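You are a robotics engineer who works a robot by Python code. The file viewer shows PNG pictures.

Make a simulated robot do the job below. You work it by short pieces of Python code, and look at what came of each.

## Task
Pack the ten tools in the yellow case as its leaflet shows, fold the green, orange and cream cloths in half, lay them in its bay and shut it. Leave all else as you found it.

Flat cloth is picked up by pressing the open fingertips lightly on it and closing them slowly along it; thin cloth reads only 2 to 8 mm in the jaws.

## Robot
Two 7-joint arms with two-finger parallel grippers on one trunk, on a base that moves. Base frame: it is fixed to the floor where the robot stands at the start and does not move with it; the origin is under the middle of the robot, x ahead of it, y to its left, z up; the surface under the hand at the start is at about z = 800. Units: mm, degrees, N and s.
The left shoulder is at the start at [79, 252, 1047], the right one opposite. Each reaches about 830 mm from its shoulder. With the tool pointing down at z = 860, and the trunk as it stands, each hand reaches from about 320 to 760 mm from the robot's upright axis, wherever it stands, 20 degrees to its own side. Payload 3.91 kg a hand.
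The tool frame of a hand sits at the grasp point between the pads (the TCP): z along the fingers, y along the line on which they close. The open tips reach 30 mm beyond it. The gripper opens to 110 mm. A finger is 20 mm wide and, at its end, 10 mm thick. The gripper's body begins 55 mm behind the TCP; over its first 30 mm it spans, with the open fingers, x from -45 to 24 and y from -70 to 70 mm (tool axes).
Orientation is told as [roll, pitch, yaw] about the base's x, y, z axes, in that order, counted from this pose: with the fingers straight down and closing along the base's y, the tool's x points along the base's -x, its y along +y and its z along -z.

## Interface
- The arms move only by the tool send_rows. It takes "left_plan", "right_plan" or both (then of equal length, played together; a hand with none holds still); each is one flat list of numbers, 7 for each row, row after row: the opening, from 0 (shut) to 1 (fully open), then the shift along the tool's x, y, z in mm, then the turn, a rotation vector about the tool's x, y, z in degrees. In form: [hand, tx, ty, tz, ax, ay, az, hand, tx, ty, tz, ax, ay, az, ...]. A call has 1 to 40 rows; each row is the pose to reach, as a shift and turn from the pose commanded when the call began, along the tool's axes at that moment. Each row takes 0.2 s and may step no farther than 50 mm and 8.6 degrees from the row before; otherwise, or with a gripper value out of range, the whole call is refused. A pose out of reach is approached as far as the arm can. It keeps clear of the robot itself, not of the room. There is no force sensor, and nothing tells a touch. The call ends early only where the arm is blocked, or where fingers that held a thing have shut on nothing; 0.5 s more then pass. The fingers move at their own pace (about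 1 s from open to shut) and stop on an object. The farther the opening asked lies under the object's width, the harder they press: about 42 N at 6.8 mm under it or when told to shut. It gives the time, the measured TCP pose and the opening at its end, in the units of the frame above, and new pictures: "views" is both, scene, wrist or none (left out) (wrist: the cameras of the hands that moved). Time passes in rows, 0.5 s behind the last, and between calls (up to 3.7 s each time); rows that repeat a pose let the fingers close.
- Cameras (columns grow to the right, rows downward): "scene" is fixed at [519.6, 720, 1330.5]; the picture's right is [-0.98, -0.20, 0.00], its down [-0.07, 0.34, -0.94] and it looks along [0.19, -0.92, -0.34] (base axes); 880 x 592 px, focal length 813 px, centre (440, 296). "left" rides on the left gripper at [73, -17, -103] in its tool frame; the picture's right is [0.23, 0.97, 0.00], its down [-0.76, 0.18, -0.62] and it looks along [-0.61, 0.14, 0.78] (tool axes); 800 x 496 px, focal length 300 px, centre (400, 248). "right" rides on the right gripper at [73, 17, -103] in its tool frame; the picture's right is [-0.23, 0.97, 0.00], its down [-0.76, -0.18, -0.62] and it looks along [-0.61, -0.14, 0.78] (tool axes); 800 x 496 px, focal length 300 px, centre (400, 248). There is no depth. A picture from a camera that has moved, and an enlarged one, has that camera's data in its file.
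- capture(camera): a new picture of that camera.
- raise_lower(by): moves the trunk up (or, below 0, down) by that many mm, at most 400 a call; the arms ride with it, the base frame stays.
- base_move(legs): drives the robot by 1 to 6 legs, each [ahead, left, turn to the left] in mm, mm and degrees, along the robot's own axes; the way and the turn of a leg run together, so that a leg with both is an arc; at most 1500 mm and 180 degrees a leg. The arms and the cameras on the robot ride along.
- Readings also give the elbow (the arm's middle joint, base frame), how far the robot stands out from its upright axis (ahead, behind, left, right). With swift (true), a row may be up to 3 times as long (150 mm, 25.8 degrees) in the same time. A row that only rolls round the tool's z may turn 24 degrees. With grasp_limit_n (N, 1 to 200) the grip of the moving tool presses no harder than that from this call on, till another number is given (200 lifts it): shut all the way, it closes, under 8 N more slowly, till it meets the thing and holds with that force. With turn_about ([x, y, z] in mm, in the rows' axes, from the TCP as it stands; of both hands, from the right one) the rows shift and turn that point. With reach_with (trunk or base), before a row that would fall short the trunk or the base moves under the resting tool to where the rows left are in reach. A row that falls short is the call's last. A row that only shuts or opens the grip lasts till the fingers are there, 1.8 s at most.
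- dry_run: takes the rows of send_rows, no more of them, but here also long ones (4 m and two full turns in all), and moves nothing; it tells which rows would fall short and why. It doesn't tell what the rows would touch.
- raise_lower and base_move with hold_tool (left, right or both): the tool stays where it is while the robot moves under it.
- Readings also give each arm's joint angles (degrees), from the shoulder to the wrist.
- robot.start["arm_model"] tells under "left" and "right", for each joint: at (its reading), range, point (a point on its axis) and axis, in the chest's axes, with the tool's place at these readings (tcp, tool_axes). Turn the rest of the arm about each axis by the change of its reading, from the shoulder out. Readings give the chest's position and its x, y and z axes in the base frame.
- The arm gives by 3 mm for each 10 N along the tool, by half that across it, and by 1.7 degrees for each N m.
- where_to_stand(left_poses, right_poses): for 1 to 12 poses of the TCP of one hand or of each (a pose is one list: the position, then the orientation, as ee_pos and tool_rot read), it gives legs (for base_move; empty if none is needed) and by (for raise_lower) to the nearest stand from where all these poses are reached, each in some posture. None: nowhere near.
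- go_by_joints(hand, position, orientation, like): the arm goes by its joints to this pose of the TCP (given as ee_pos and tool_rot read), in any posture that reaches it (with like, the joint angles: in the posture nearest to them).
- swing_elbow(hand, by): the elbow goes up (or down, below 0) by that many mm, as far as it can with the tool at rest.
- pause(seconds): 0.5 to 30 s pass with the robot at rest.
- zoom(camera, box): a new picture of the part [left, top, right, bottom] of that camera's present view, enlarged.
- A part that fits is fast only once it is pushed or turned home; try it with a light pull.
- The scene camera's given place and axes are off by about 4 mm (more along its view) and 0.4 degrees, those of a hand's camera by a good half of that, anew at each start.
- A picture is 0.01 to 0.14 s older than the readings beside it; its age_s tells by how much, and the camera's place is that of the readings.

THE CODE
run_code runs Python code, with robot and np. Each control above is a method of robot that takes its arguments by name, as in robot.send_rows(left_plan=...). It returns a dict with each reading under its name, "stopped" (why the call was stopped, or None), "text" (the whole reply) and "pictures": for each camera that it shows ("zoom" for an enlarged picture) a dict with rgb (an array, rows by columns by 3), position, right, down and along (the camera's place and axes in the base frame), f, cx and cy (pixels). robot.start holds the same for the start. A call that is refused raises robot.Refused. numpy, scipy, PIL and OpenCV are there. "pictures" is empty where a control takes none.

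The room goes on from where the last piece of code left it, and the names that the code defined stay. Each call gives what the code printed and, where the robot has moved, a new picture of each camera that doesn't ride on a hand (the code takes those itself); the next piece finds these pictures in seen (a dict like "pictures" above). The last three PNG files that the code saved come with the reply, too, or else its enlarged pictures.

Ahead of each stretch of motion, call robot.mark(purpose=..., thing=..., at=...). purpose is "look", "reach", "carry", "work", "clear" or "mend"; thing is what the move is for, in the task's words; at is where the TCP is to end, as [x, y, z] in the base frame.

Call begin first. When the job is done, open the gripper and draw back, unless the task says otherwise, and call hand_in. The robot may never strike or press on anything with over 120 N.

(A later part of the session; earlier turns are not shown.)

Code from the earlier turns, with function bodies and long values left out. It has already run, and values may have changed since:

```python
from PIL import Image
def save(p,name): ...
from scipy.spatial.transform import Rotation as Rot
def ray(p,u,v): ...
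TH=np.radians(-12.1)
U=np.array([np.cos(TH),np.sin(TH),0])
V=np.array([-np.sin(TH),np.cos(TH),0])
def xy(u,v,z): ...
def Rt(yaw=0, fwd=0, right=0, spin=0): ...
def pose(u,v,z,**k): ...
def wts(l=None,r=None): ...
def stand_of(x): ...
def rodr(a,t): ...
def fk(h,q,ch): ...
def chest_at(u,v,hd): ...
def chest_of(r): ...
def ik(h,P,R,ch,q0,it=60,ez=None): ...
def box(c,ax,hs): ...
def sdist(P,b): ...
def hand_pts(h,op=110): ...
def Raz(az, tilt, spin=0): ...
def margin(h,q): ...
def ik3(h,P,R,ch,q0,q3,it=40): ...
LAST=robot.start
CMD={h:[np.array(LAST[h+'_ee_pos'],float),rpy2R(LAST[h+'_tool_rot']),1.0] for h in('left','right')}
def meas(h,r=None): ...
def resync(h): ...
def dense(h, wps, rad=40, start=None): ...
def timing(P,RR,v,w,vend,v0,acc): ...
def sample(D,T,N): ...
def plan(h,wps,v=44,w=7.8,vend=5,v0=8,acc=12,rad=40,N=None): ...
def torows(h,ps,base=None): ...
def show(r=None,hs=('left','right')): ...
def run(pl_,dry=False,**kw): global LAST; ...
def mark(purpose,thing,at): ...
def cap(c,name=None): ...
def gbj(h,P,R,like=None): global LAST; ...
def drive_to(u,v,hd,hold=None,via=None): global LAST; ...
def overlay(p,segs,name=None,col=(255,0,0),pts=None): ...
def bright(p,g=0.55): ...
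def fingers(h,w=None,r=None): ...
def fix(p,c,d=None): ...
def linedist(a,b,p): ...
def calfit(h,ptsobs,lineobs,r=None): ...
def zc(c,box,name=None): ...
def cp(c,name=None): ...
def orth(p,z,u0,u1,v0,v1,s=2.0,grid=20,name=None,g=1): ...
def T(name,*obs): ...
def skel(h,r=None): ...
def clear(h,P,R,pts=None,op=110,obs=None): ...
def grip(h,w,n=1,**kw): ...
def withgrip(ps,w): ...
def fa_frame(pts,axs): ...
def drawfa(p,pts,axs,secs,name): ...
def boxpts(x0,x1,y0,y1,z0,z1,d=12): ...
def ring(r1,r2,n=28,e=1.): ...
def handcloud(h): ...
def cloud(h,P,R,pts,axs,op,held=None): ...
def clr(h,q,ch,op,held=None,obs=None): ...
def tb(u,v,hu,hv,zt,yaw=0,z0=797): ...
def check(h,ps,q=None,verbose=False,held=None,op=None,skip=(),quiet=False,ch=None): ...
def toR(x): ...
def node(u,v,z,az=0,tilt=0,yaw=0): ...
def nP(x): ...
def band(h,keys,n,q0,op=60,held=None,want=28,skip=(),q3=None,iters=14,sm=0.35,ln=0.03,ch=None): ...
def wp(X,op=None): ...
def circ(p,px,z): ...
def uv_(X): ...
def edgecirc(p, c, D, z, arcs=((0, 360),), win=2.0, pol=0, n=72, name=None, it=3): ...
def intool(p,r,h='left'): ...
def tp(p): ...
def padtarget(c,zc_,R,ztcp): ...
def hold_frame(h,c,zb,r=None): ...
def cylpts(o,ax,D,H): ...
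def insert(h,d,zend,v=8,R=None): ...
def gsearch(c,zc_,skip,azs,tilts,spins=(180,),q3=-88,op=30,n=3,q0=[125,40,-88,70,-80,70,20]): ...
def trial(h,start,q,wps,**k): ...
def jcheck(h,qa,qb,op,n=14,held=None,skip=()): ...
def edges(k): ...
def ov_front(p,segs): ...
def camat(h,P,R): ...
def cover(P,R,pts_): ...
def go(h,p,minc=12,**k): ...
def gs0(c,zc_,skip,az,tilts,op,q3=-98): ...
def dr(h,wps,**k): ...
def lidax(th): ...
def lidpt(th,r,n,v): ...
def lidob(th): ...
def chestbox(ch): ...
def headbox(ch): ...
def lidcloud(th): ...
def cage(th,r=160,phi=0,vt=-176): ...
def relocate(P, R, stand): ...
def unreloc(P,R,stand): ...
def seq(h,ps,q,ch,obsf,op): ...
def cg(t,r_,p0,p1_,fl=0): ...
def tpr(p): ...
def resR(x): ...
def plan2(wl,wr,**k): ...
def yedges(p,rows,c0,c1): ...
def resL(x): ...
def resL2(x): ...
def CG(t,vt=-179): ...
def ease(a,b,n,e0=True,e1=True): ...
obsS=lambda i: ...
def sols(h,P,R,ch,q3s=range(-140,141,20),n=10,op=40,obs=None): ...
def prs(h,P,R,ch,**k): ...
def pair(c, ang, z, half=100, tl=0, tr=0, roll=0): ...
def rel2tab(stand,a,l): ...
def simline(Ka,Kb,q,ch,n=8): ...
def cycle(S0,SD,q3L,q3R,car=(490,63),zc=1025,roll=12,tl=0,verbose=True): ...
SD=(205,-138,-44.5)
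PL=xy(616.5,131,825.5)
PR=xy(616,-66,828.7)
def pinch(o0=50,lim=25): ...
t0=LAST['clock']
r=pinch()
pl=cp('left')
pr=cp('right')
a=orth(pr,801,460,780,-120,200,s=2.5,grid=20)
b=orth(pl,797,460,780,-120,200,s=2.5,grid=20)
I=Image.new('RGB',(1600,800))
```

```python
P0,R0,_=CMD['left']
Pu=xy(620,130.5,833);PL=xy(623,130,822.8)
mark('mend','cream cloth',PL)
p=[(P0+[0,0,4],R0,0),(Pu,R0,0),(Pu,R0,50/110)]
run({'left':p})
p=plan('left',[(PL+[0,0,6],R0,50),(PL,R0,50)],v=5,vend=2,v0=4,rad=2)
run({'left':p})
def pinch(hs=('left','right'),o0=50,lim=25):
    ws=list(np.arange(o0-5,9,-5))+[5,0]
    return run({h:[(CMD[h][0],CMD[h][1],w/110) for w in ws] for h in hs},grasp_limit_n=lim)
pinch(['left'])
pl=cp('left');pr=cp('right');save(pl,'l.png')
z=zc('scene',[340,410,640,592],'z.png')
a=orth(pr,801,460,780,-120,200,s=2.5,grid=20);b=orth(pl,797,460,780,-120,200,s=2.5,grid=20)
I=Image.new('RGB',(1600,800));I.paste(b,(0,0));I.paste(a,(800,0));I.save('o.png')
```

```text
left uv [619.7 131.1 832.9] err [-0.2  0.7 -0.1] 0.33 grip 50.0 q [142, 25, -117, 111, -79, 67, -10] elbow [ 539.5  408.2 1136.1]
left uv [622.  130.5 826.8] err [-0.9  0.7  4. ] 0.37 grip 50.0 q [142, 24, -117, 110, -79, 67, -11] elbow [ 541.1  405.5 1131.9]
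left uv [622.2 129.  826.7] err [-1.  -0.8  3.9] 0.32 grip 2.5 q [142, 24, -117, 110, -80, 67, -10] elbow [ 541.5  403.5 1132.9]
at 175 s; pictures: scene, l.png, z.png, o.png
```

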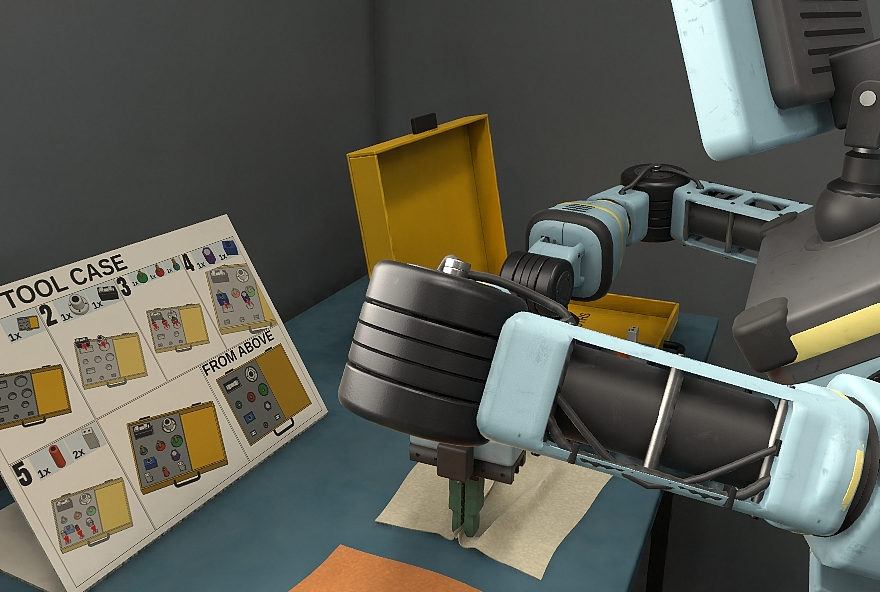

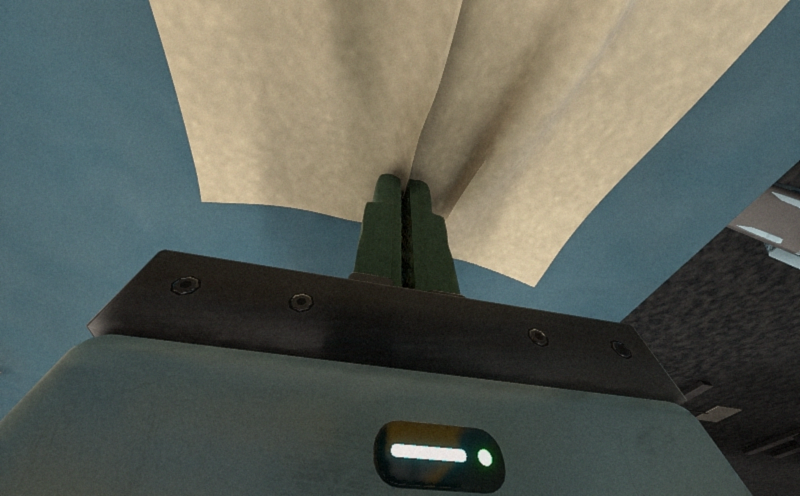

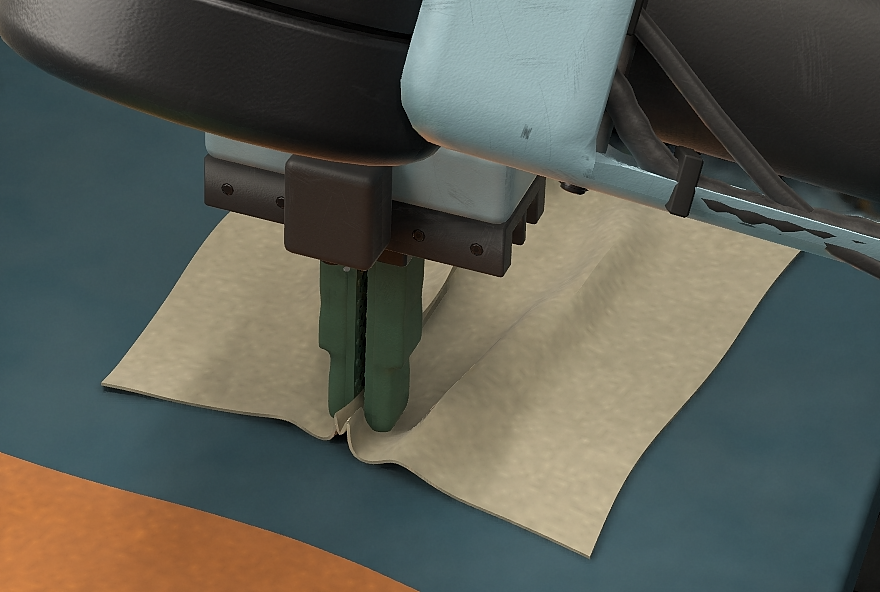

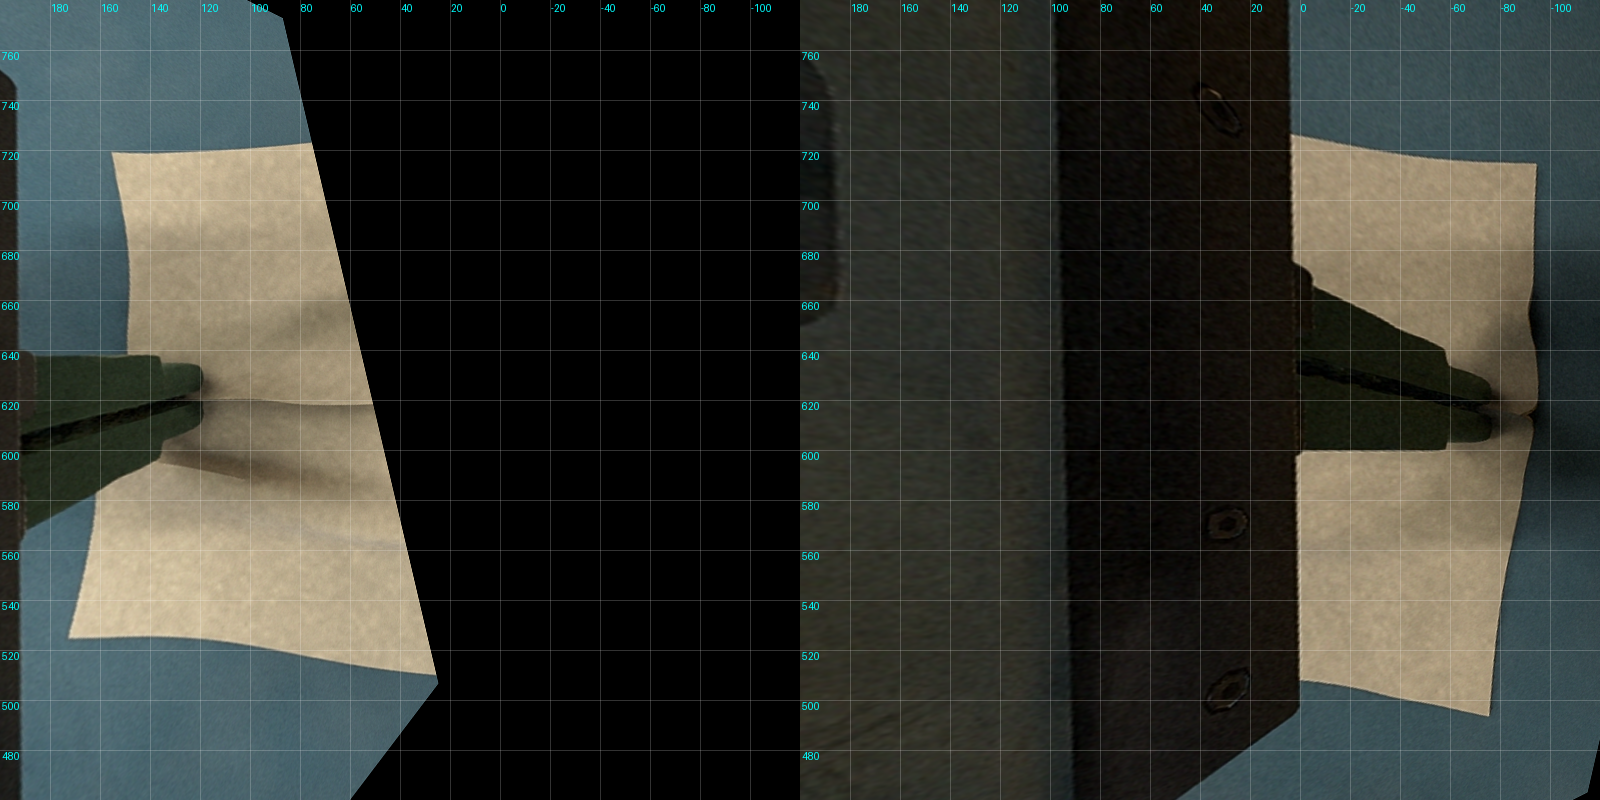

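```python
P0,R0,_=CMD['right']
Pu=xy(608,-66,837)
mark('mend','cream cloth',Pu)
p=[(P0+[0,0,3],R0,12/110),(P0+[0,0,5],R0,20/110),(xy(612,-66,837),R0,35/110),(Pu,R0,50/110)]
run({'right':p})
pr=cp('right');save(pr,'r.png')
a=orth(pr,801,460,780,-120,60,s=3,grid=20,name='o.png')
```

```text
right uv [607.6 -65.8 836.7] err [-0.4  0.3 -0.3] 0.22 grip 50.4 q [128, 32, -98, 114, 91, -83, -8] elbow [ 533.8 -363.3 1063.9]
at 177 s; pictures: scene, r.png, o.png
```

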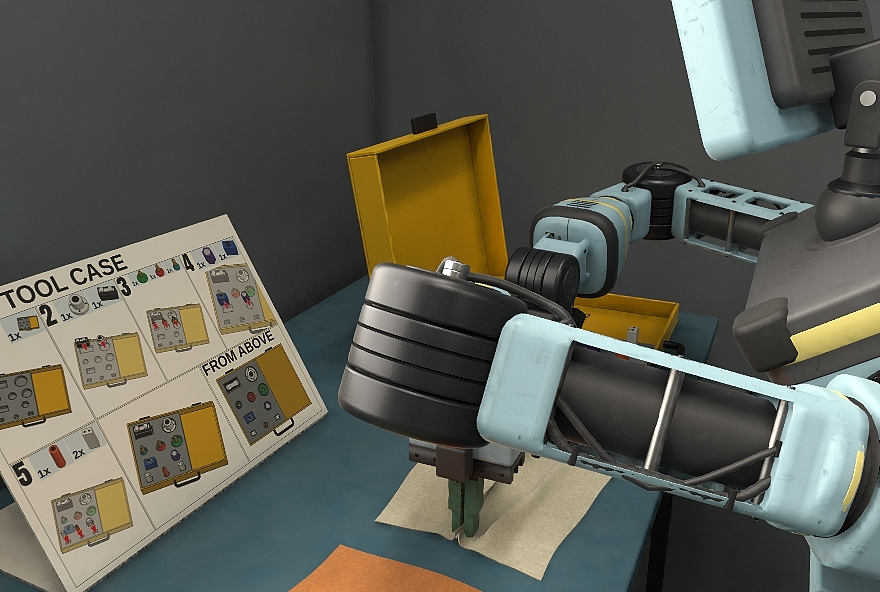

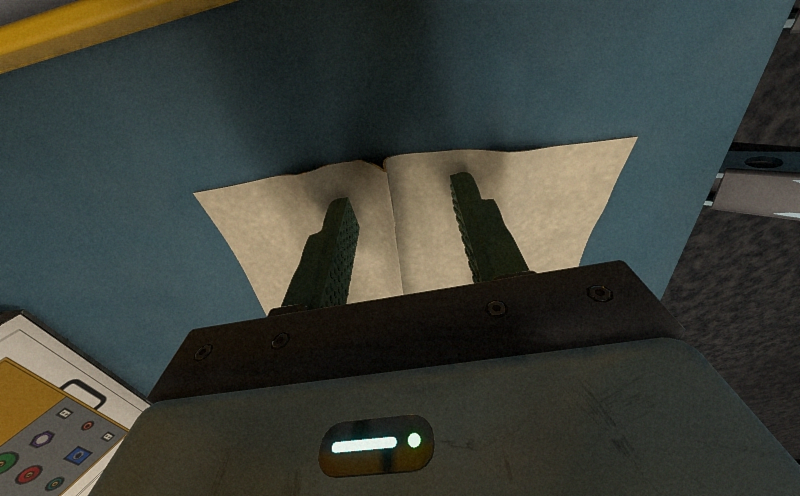

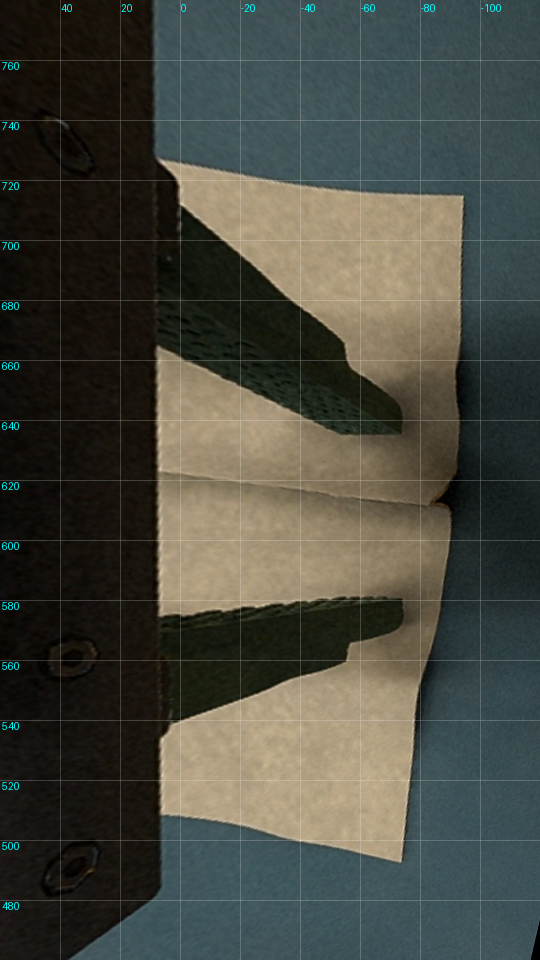

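```python
PR=xy(605.8,-64,826.7);R0=CMD['right'][1]
mark('mend','cream cloth',PR)
p=plan('right',[(PR+[0,0,6],R0,50),(PR,R0,50)],v=5,vend=2,v0=4,rad=2)
run({'right':p})
pinch(['right'])
pl=cp('left');pr=cp('right');save(pr,'r.png')
a=orth(pr,801,460,780,-120,200,s=2.5,grid=20);b=orth(pl,797,460,780,-120,200,s=2.5,grid=20)
I=Image.new('RGB',(1600,800));I.paste(b,(0,0));I.paste(a,(800,0));I.save('o.png')
```

```text
right uv [606.4 -64.3 830.8] err [ 0.5 -0.4  4.1] 0.33 grip 50.4 q [127, 32, -99, 114, 90, -83, -8] elbow [ 535.7 -361.7 1060. ]
right uv [605.4 -63.3 830.8] err [-0.2  0.8  4.1] 0.44 grip 2.9 q [128, 32, -100, 114, 90, -82, -8] elbow [ 535.6 -360.7 1064. ]
at 183 s; pictures: scene, r.png, o.png
```

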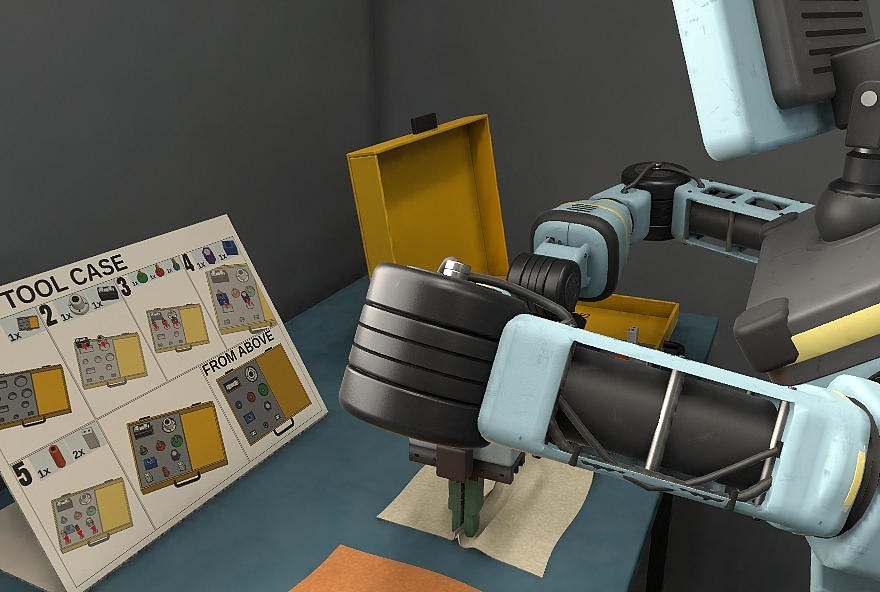

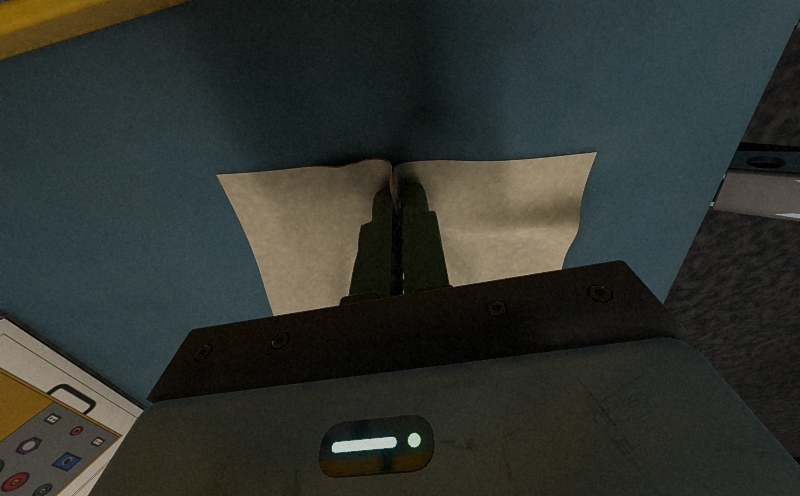

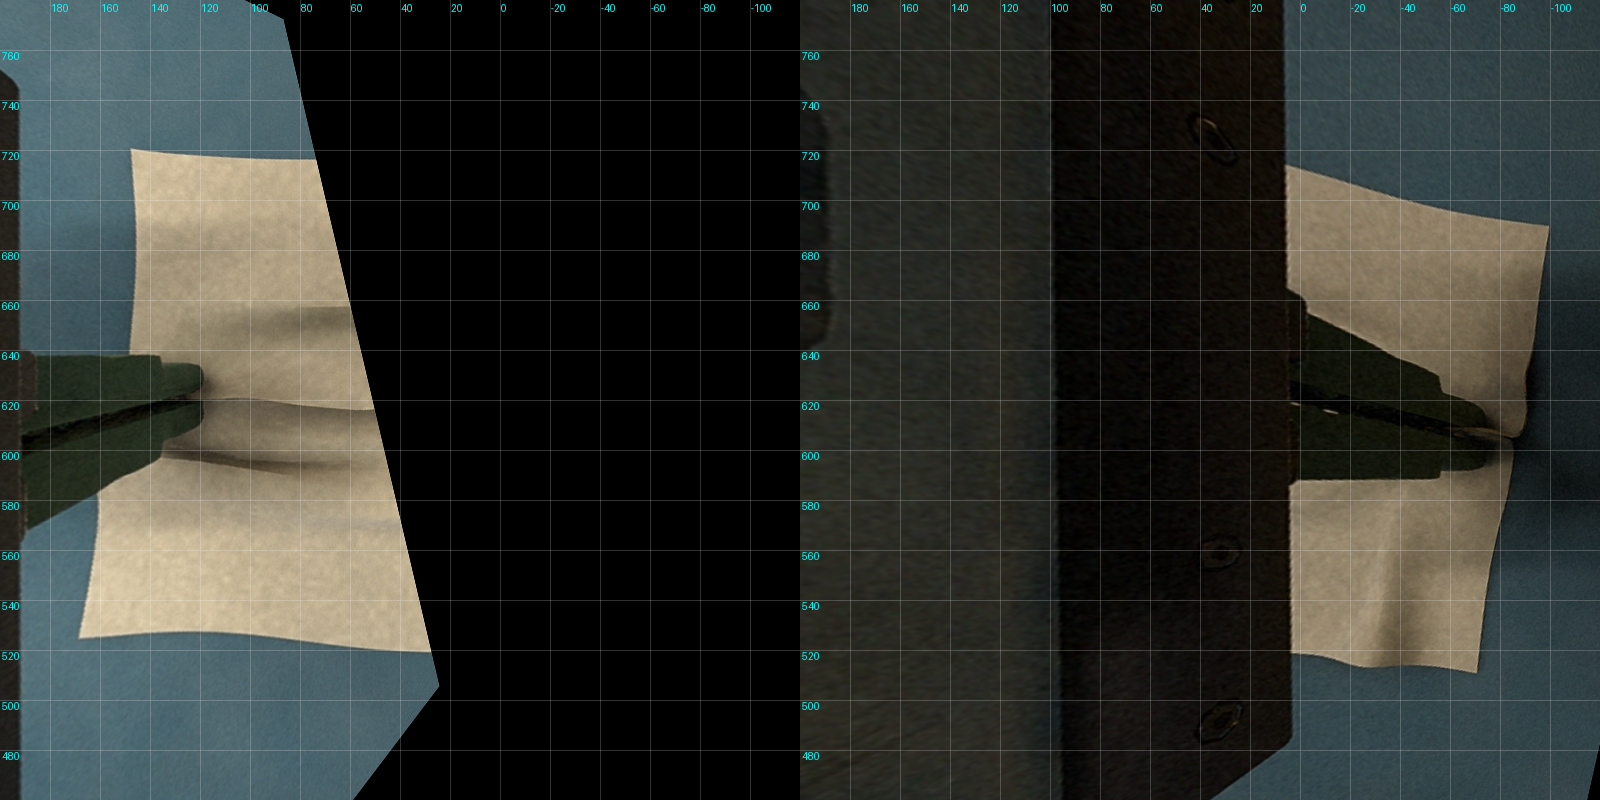

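```python
DZR=4
def pstate(x):
    # x=(cu,cv,z,ang,roll,half)
    K=pair(x[:2],x[3],x[2],half=x[5],roll=x[4]);K['right']=(K['right'][0]+[0,0,DZR],K['right'][1]);return K
def pairplan(keys,ops,v=36,v0=6,vend=5,acc=10,rad=40,blend=60):
    # keys: states; the first is the present one. Offsets of the hands from it fade out over the first `blend` mm
    keys=np.array(keys,float);W=np.array([1,1,1,3.2,3,1]);L=np.maximum(np.linalg.norm(np.diff(keys,axis=0)*W,axis=1),1e-3);s=np.r_[0,np.cumsum(L)]
    t=np.linspace(0,s[-1],max(int(s[-1]/1.5),20));lin=lambda x:np.stack([np.interp(x,s,keys[:,k]) for k in range(6)],-1);X=lin(t)
    for i in range(1,len(keys)-1):
        r=min(rad[i-1] if hasattr(rad,'__len__') else rad,L[i-1]*.48,L[i]*.48);m=np.abs(t-s[i])<r;a=((t[m]-s[i]+r)/(2*r))[:,None]
        X[m]=(1-a)**2*lin(s[i]-r)+2*a*(1-a)*keys[i]+a**2*lin(s[i]+r)
    ds=np.maximum(np.linalg.norm(np.diff(X,axis=0)*W,axis=1),1e-6);S=np.r_[0,np.cumsum(ds)];mid=(S[1:]+S[:-1])/2
    sp=np.minimum(v,np.minimum(np.sqrt(v0**2+2*acc*mid),np.sqrt(vend**2+2*acc*(S[-1]-mid))));Tt=np.r_[0,np.cumsum(ds/sp)]
    N=int(np.ceil(Tt[-1]));K0=pstate(keys[0]);out={'left':[],'right':[]};O=np.interp(t,s,ops if hasattr(ops,'__len__') else [ops]*len(keys))
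    for tt in np.linspace(0,Tt[-1],N+1)[1:]:
        x=np.array([np.interp(tt,Tt,X[:,k]) for k in range(6)]);K=pstate(x);f=max(0,1-np.interp(tt,Tt,S)/min(blend,S[-1]))
        for h in out:
            dP=CMD[h][0]-K0[h][0];dR=Rot.from_matrix(CMD[h][1]@K0[h][1].T).as_rotvec()
            out[h].append((K[h][0]+dP*f,Rot.from_rotvec(dR*f).as_matrix()@K[h][1],float(np.interp(tt,Tt,O))/110))
    return out
def pnow(roll=0):
    a=uv_(CMD['left'][0]);b=uv_(CMD['right'][0])-[0,0,DZR];c=(a+b)/2;d=a-b
    return np.array([c[0],c[1],c[2],np.degrees(np.arctan2(d[1],d[0])),roll,np.hypot(d[0],d[1])/2])
def stand():
    x,y,h=LAST['robot x, y, heading'];s=uv_(np.array([x,y,0]));return (s[0],s[1],h-np.degrees(TH))
def pcheck(pp,op=None,skip=()):
    return {h:check(h,pp[h],op=op,skip=skip) for h in pp}
x0=pnow();print(x0.round(1));S=stand();HALF=x0[5]+0.5
xc=np.array([*rel2tab(S,490,63),1025,S[2]-SD[2],0,HALF])
x1=x0.copy();x1[2]=935;x1[5]=HALF
pp=pairplan([x0,x1,xc],0,v=30,v0=5,acc=6,rad=35,blend=110)
qq=pcheck(pp,skip=('table',));print(run(pp,dry=True))
```

```text
[614.4  33.  822.8  84.9   0.   97.4]
rows 13 min clear ((205.9, 'rimL'), 0) max err 0.0 min margin 19 end q [150, 25, -102, 81, -66, 94, -80] elbow [ 521.3  403.5 1183. ]
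rows 13 min clear ((71.8, 'white1'), 0) max err 0.0 min margin 21 end q [149, 16, -89, 101, 116, -93, 42] elbow [ 530.3 -272.8 1191.2]
every row is in reach
at 183 s; pictures: scene
```

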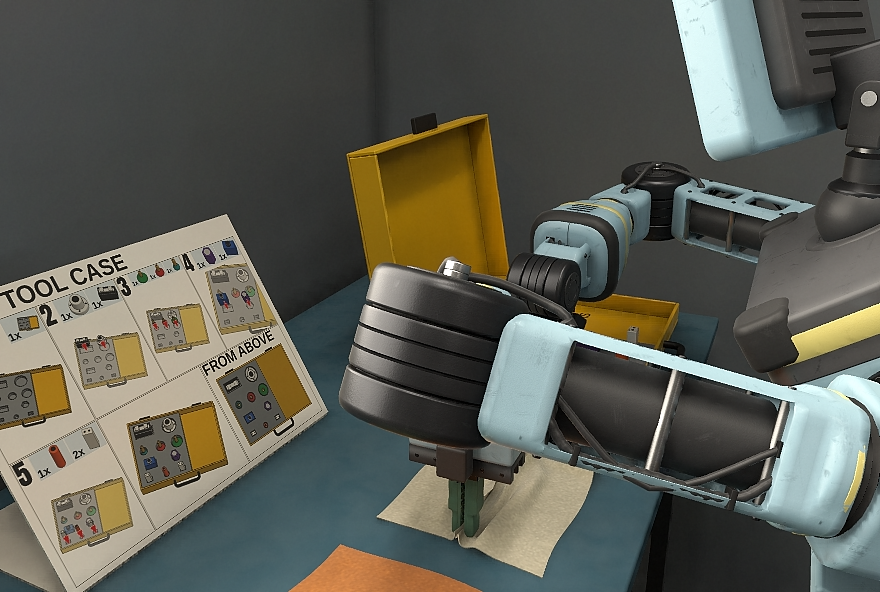

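```python
mark('work','cream cloth',xy(*xc[:3]))
run(pp)
pl=cp('left');pr=cp('right');save(pl,'l.png');save(pr,'r.png')
```

```text
left uv [ 716.8  167.3 1025.1] err [-1.  -0.   0.1] 0.14 grip 2.9 q [150, 25, -102, 82, -66, 93, -80] elbow [ 521.8  404.4 1185. ]
right uv [ 577.9   31.2 1029. ] err [0.5 0.1 0. ] 0.37 grip 2.9 q [149, 16, -89, 101, 116, -93, 42] elbow [ 531.8 -271.7 1190.8]
at 186 s; pictures: scene, l.png, r.png
```

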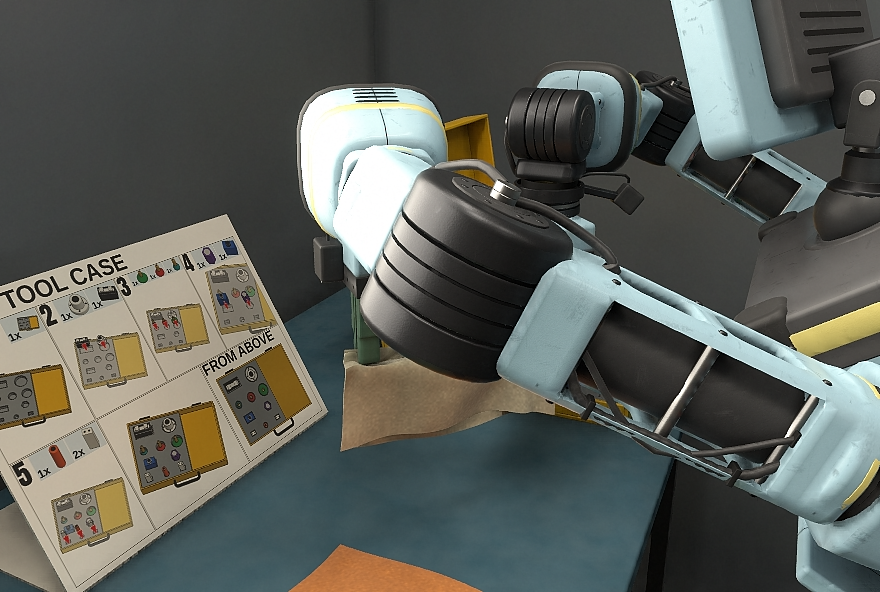

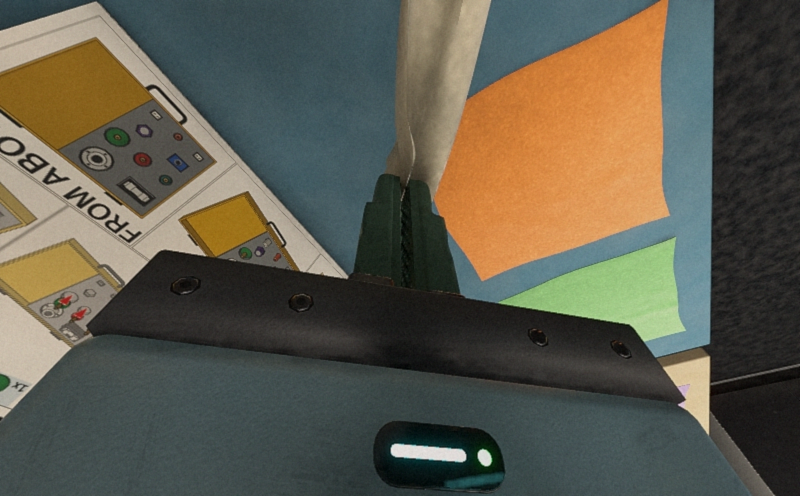

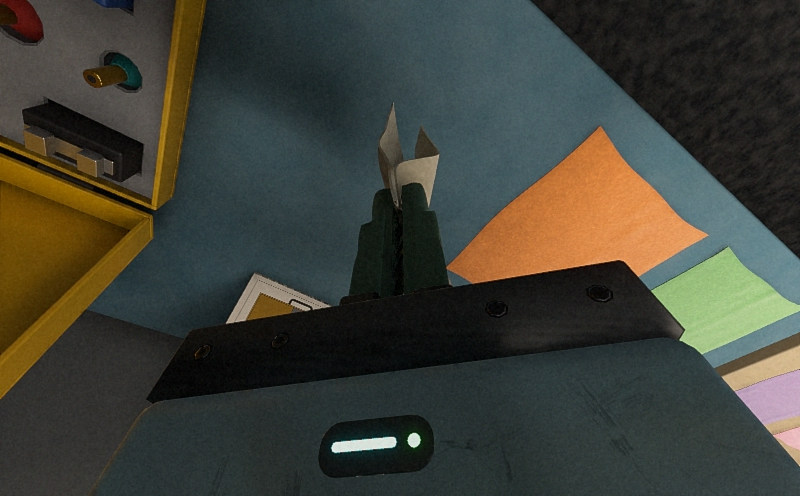

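```python
z1=zc('scene',[320,320,600,480],'z.png')
z2=zc('right',[300,80,500,230],'z2.png')
z3=zc('left',[320,0,540,220],'z3.png')
ps=cp('scene')
a=np.radians(xc[3]);n=-U*np.sin(a)+V*np.cos(a);d=U*np.cos(a)+V*np.sin(a);C=xy(*xc[:3])
for px in[(341,451),(345,352),(400,436),(450,432),(500,415)]:
    o,dd=ray(ps,*px);X=o+dd*((C-o)@n)/(dd@n);print(px,round((X-C)@d),round(X[2]))
```

```text
(341, 451) 129 898
(345, 352) 120 1007
(400, 436) 66 903
(450, 432) 10 896
(500, 415) -49 905
at 189 s; pictures: z.png, z2.png, z3.png
```

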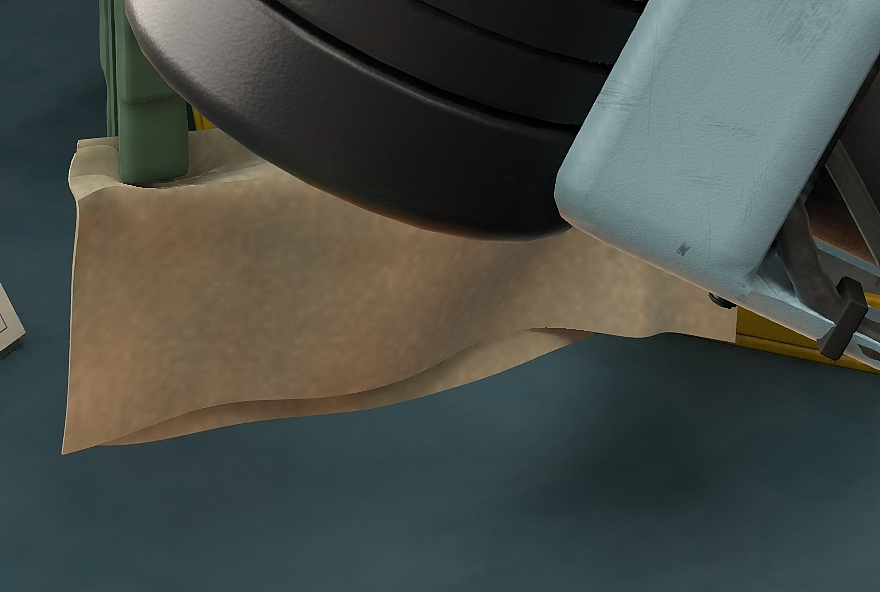

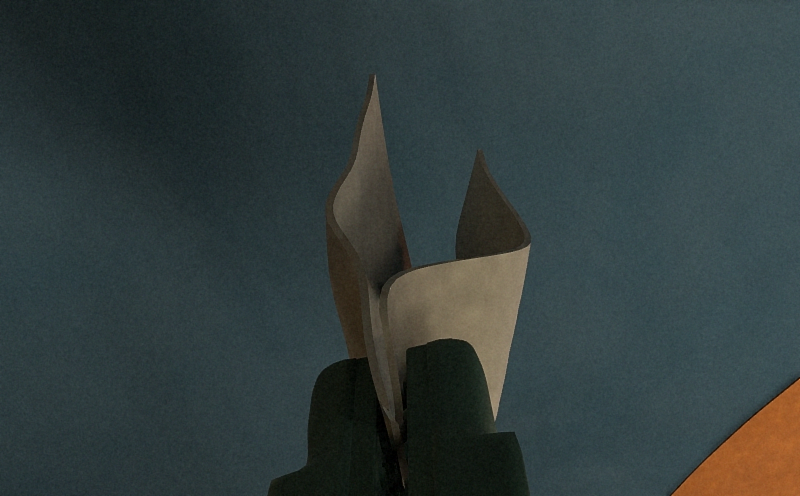

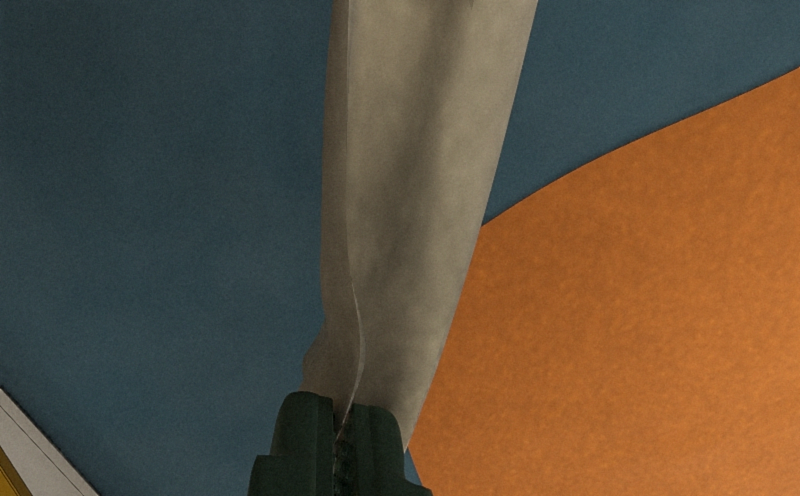

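```python
S=stand()
for t in np.linspace(0,1,7):
    ch=chest_at(*(np.array(S)*(1-t)+np.array(SD)*t))
    print(round(t,2),[clr(h,np.array(LAST[h+'_joint angles']),ch,4) for h in('left','right')])
mark('carry','cream cloth',xy(*rel2tab(SD,490,63),1025))
r=drive_to(*SD)
pl=cp('left');pr=cp('right');save(pl,'l.png');save(pr,'r.png')
```

```text
0.0 [(200.3, 'table'), (203.6, 'table')]
0.17 [(179.5, 'lidL'), (186.2, 'white1')]
0.33 [(88.9, 'lidL'), (145.5, 'white1')]
0.5 [(62.0, 'lidL'), (138.7, 'white1')]
0.67 [(81.0, 'lidT'), (132.0, 'wall')]
0.83 [(101.1, 'lidT'), (84.4, 'wall')]
1.0 [(89.6, 'lidL'), (44.7, 'wall')]
legs [[ 114.3 -149.   -44.2]]
stopped None stand [ 203.6 -133.8    0. ] -44.5
left uv [ 694.8 -434.1 1025.1] err [0. 0. 0.] 0.0 grip 2.5 q [150, 25, -102, 82, -66, 93, -80] elbow [ 719.6 -127.2 1185.1]
right uv [ 500.3 -435.3 1028.7] err [0. 0. 0.] 0.0 grip 2.9 q [149, 16, -89, 101, 116, -93, 42] elbow [ 256.  -621.2 1190.2]
at 192 s; pictures: scene, l.png, r.png
```

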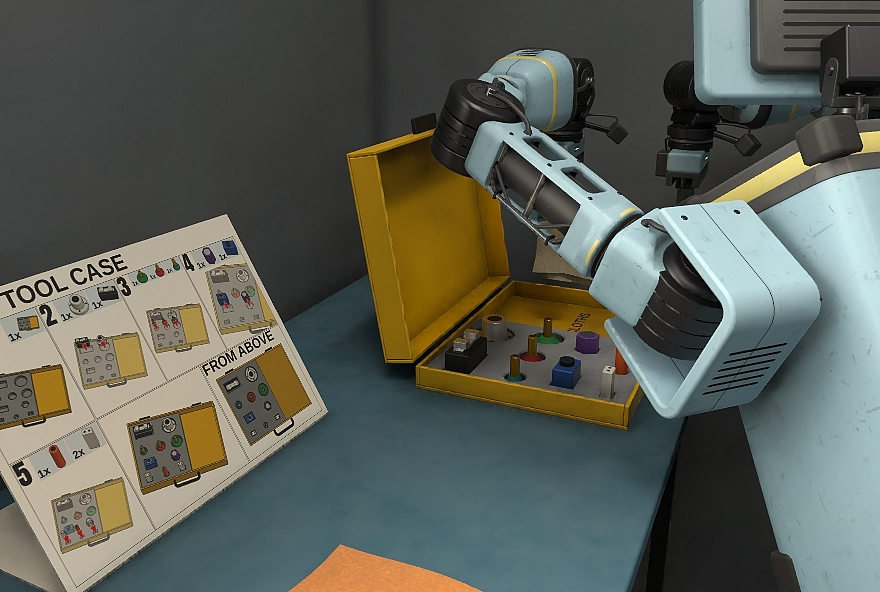

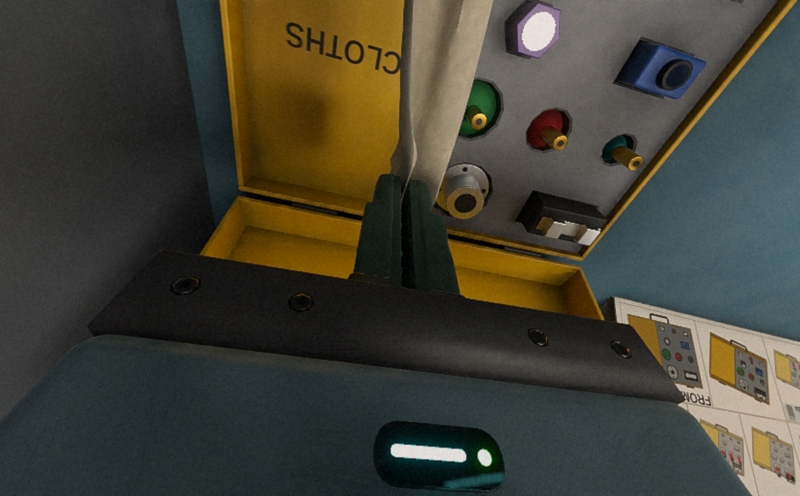

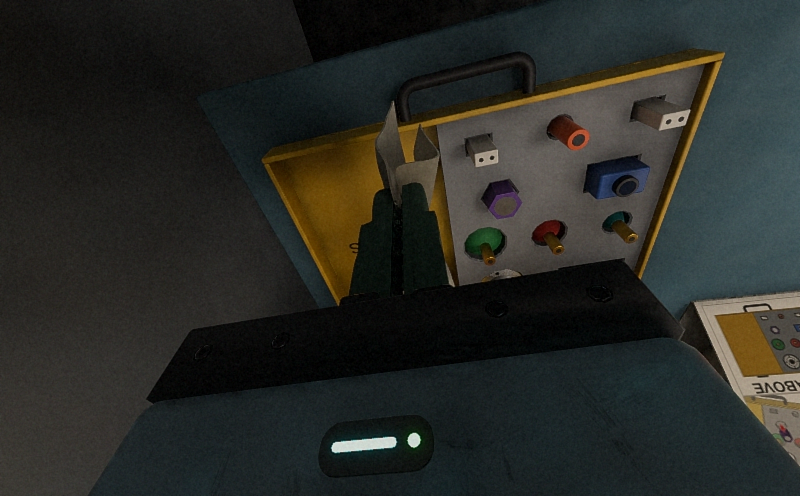

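```python
a=orth(pr,836,480,860,-620,-140,s=1.6,grid=20);b=orth(pl,833,480,860,-620,-140,s=1.6,grid=20)
I=Image.new('RGB',(a.width*2,a.height));I.paste(b,(0,0));I.paste(a,(a.width,0));I.save('o.png')
x0=pnow();print(x0.round(1))
zt=802+97+30
keys=[x0,[664,-545,985,0,8,HALF],[664,-548,zt-2,0,10,HALF],[664,-520,zt-34,0,12,HALF],[664,-462,848,0,12,HALF],[664,-450,842,0,12,HALF]]
pp=pairplan(keys,0,v=26,rad=[35,12,15,6])
pcheck(pp,op=4);print(run(pp,dry=True))
```

```text
[ 597.5 -434.7 1024.9    0.4    0.    97.3]
rows 14 min clear ((14.2, 'table'), 13) max err 0.0 min margin 20 end q [133, 32, -109, 85, -81, 66, -85] elbow [ 755.8 -107.9 1088.6]
rows 14 min clear ((18.2, 'table'), 13) max err 0.0 min margin 21 end q [135, 3, -105, 94, 92, -84, 45] elbow [ 329.3 -594.4 1105.3]
every row is in reach
at 193 s; pictures: scene, o.png
```

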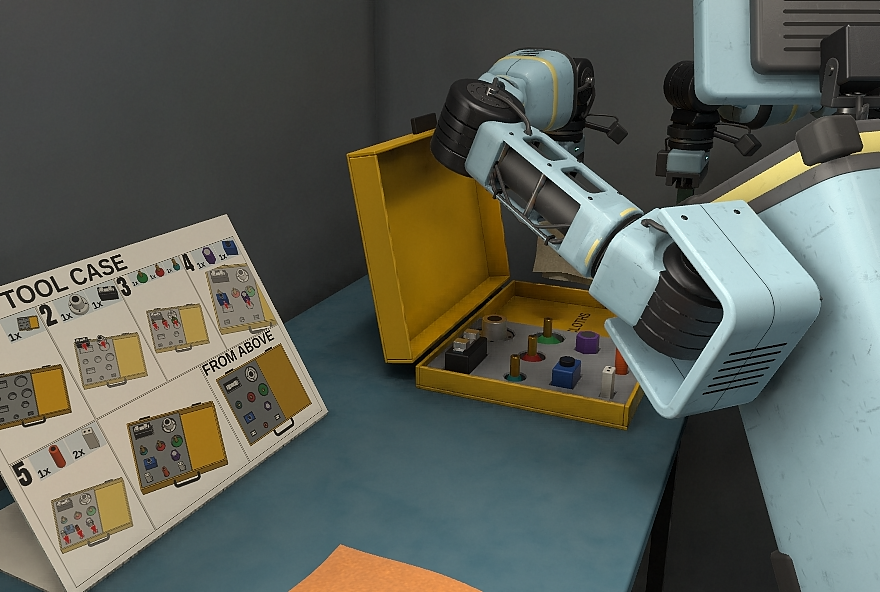

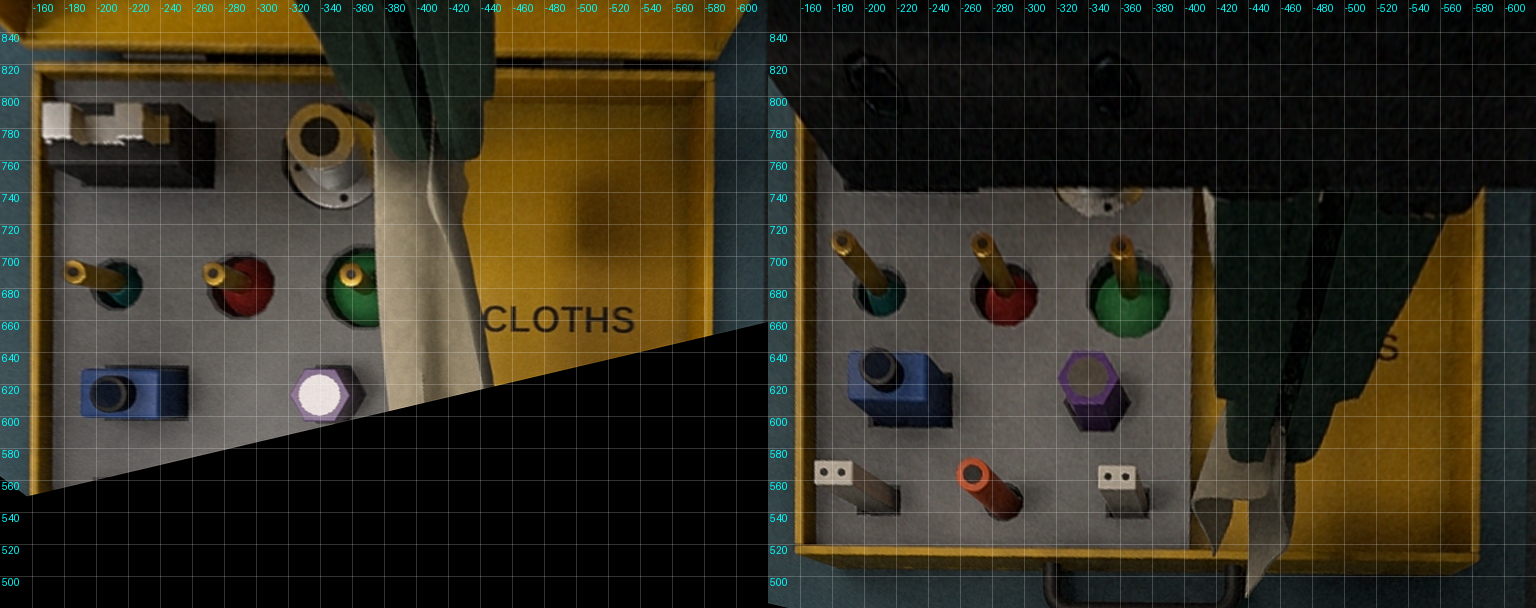

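```python
def laykeys(x0,zf=802,hang=97,uc=665,vt=-548,ve=-446):
    return [x0,[uc,vt+3,max(985,zf+hang+70),0,8,HALF],[uc,vt,zf+hang+33,0,10,HALF],[uc,vt+48,zf+hang-16,0,12,HALF],[uc,ve-14,zf+44,0,12,HALF],[uc,ve,zf+40,0,12,HALF]]
keys=laykeys(x0)
pp=pairplan(keys,0,v=22,rad=[35,8,15,6],vend=4,acc=7)
pcheck(pp,op=4,skip=('table',))
mark('carry','cream cloth',xy(*keys[-1][:3]))
run(pp)
pl=cp('left');pr=cp('right');save(pl,'l.png');save(pr,'r.png')
```

```text
rows 17 min clear ((34.2, 'flange'), 16) max err 0.0 min margin 20 end q [133, 33, -109, 85, -81, 66, -85] elbow [ 756.9 -103.9 1088.8]
rows 17 min clear ((25.2, 'white2'), 16) max err 0.0 min margin 21 end q [135, 3, -105, 94, 92, -84, 45] elbow [ 331.5 -591.9 1105.5]
left uv [ 762.3 -445.7  842. ] err [-0.5  0.4  0. ] 0.36 grip 2.5 q [133, 33, -108, 85, -82, 66, -85] elbow [ 757.8 -104.6 1086.9]
right uv [ 566.9 -445.1  846. ] err [-0.  1.  0.] 0.14 grip 2.9 q [135, 3, -105, 94, 93, -84, 45] elbow [ 331.3 -591.6 1106. ]
at 198 s; pictures: scene, l.png, r.png
```

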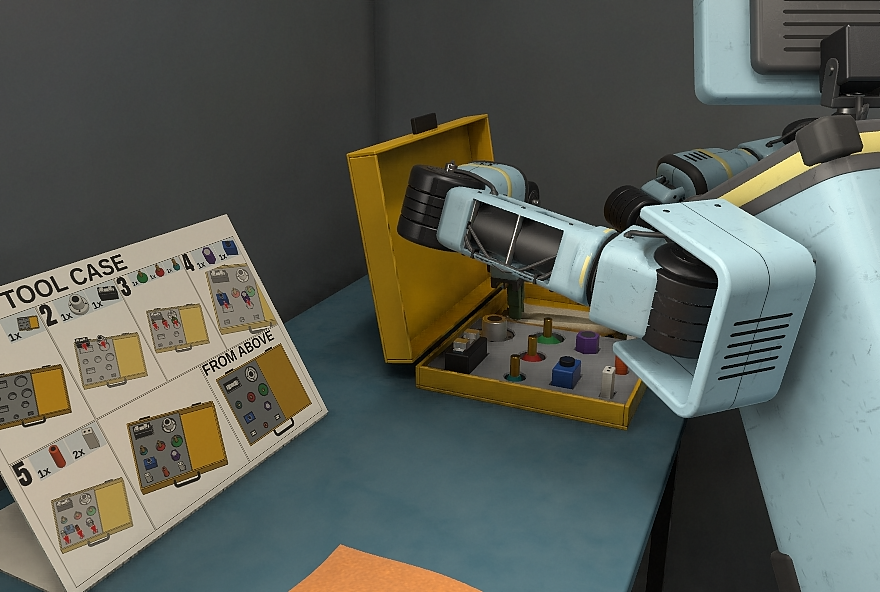

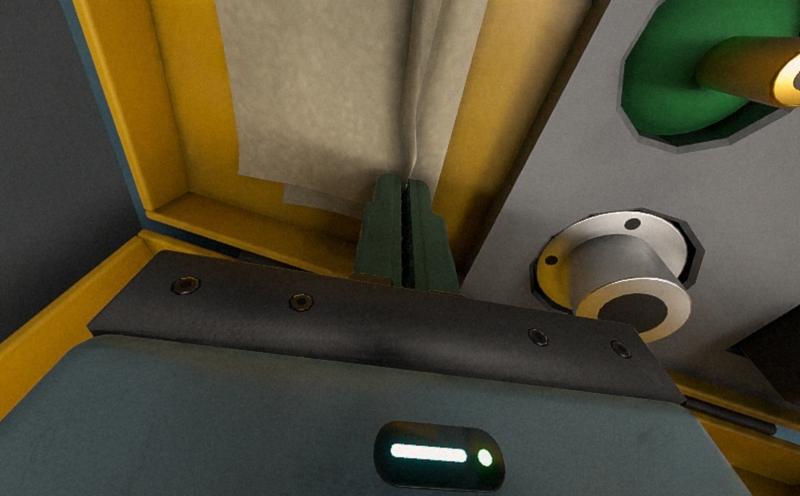

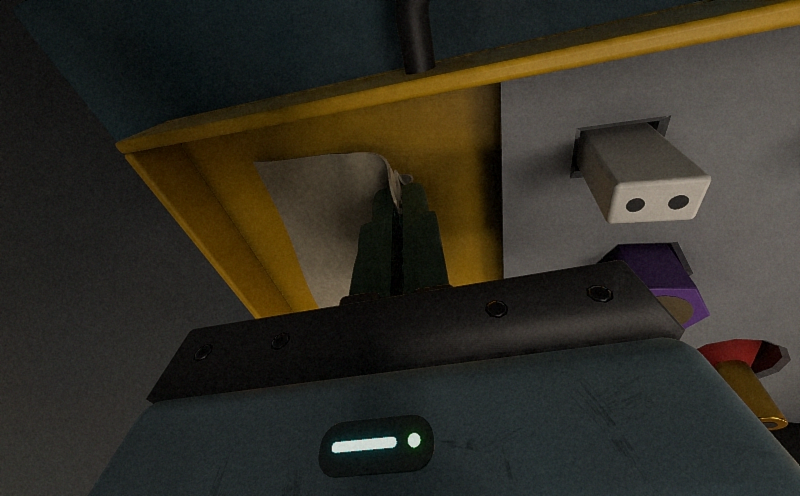

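```python
a=orth(pr,808,500,700,-600,-380,s=3.4,grid=20,g=1.5);b=orth(pl,804,620,820,-600,-380,s=3.4,grid=20)
I=Image.new('RGB',(a.width*2,a.height));I.paste(b,(0,0));I.paste(a,(a.width,0));I.save('o.png')
z2=zc('right',[300,120,460,240]);save(bright(z2,1.8),'z2.png')
z3=zc('left',[260,60,520,250],'z3.png')
```

```text
at 198 s; pictures: o.png, z2.png, z3.png
```

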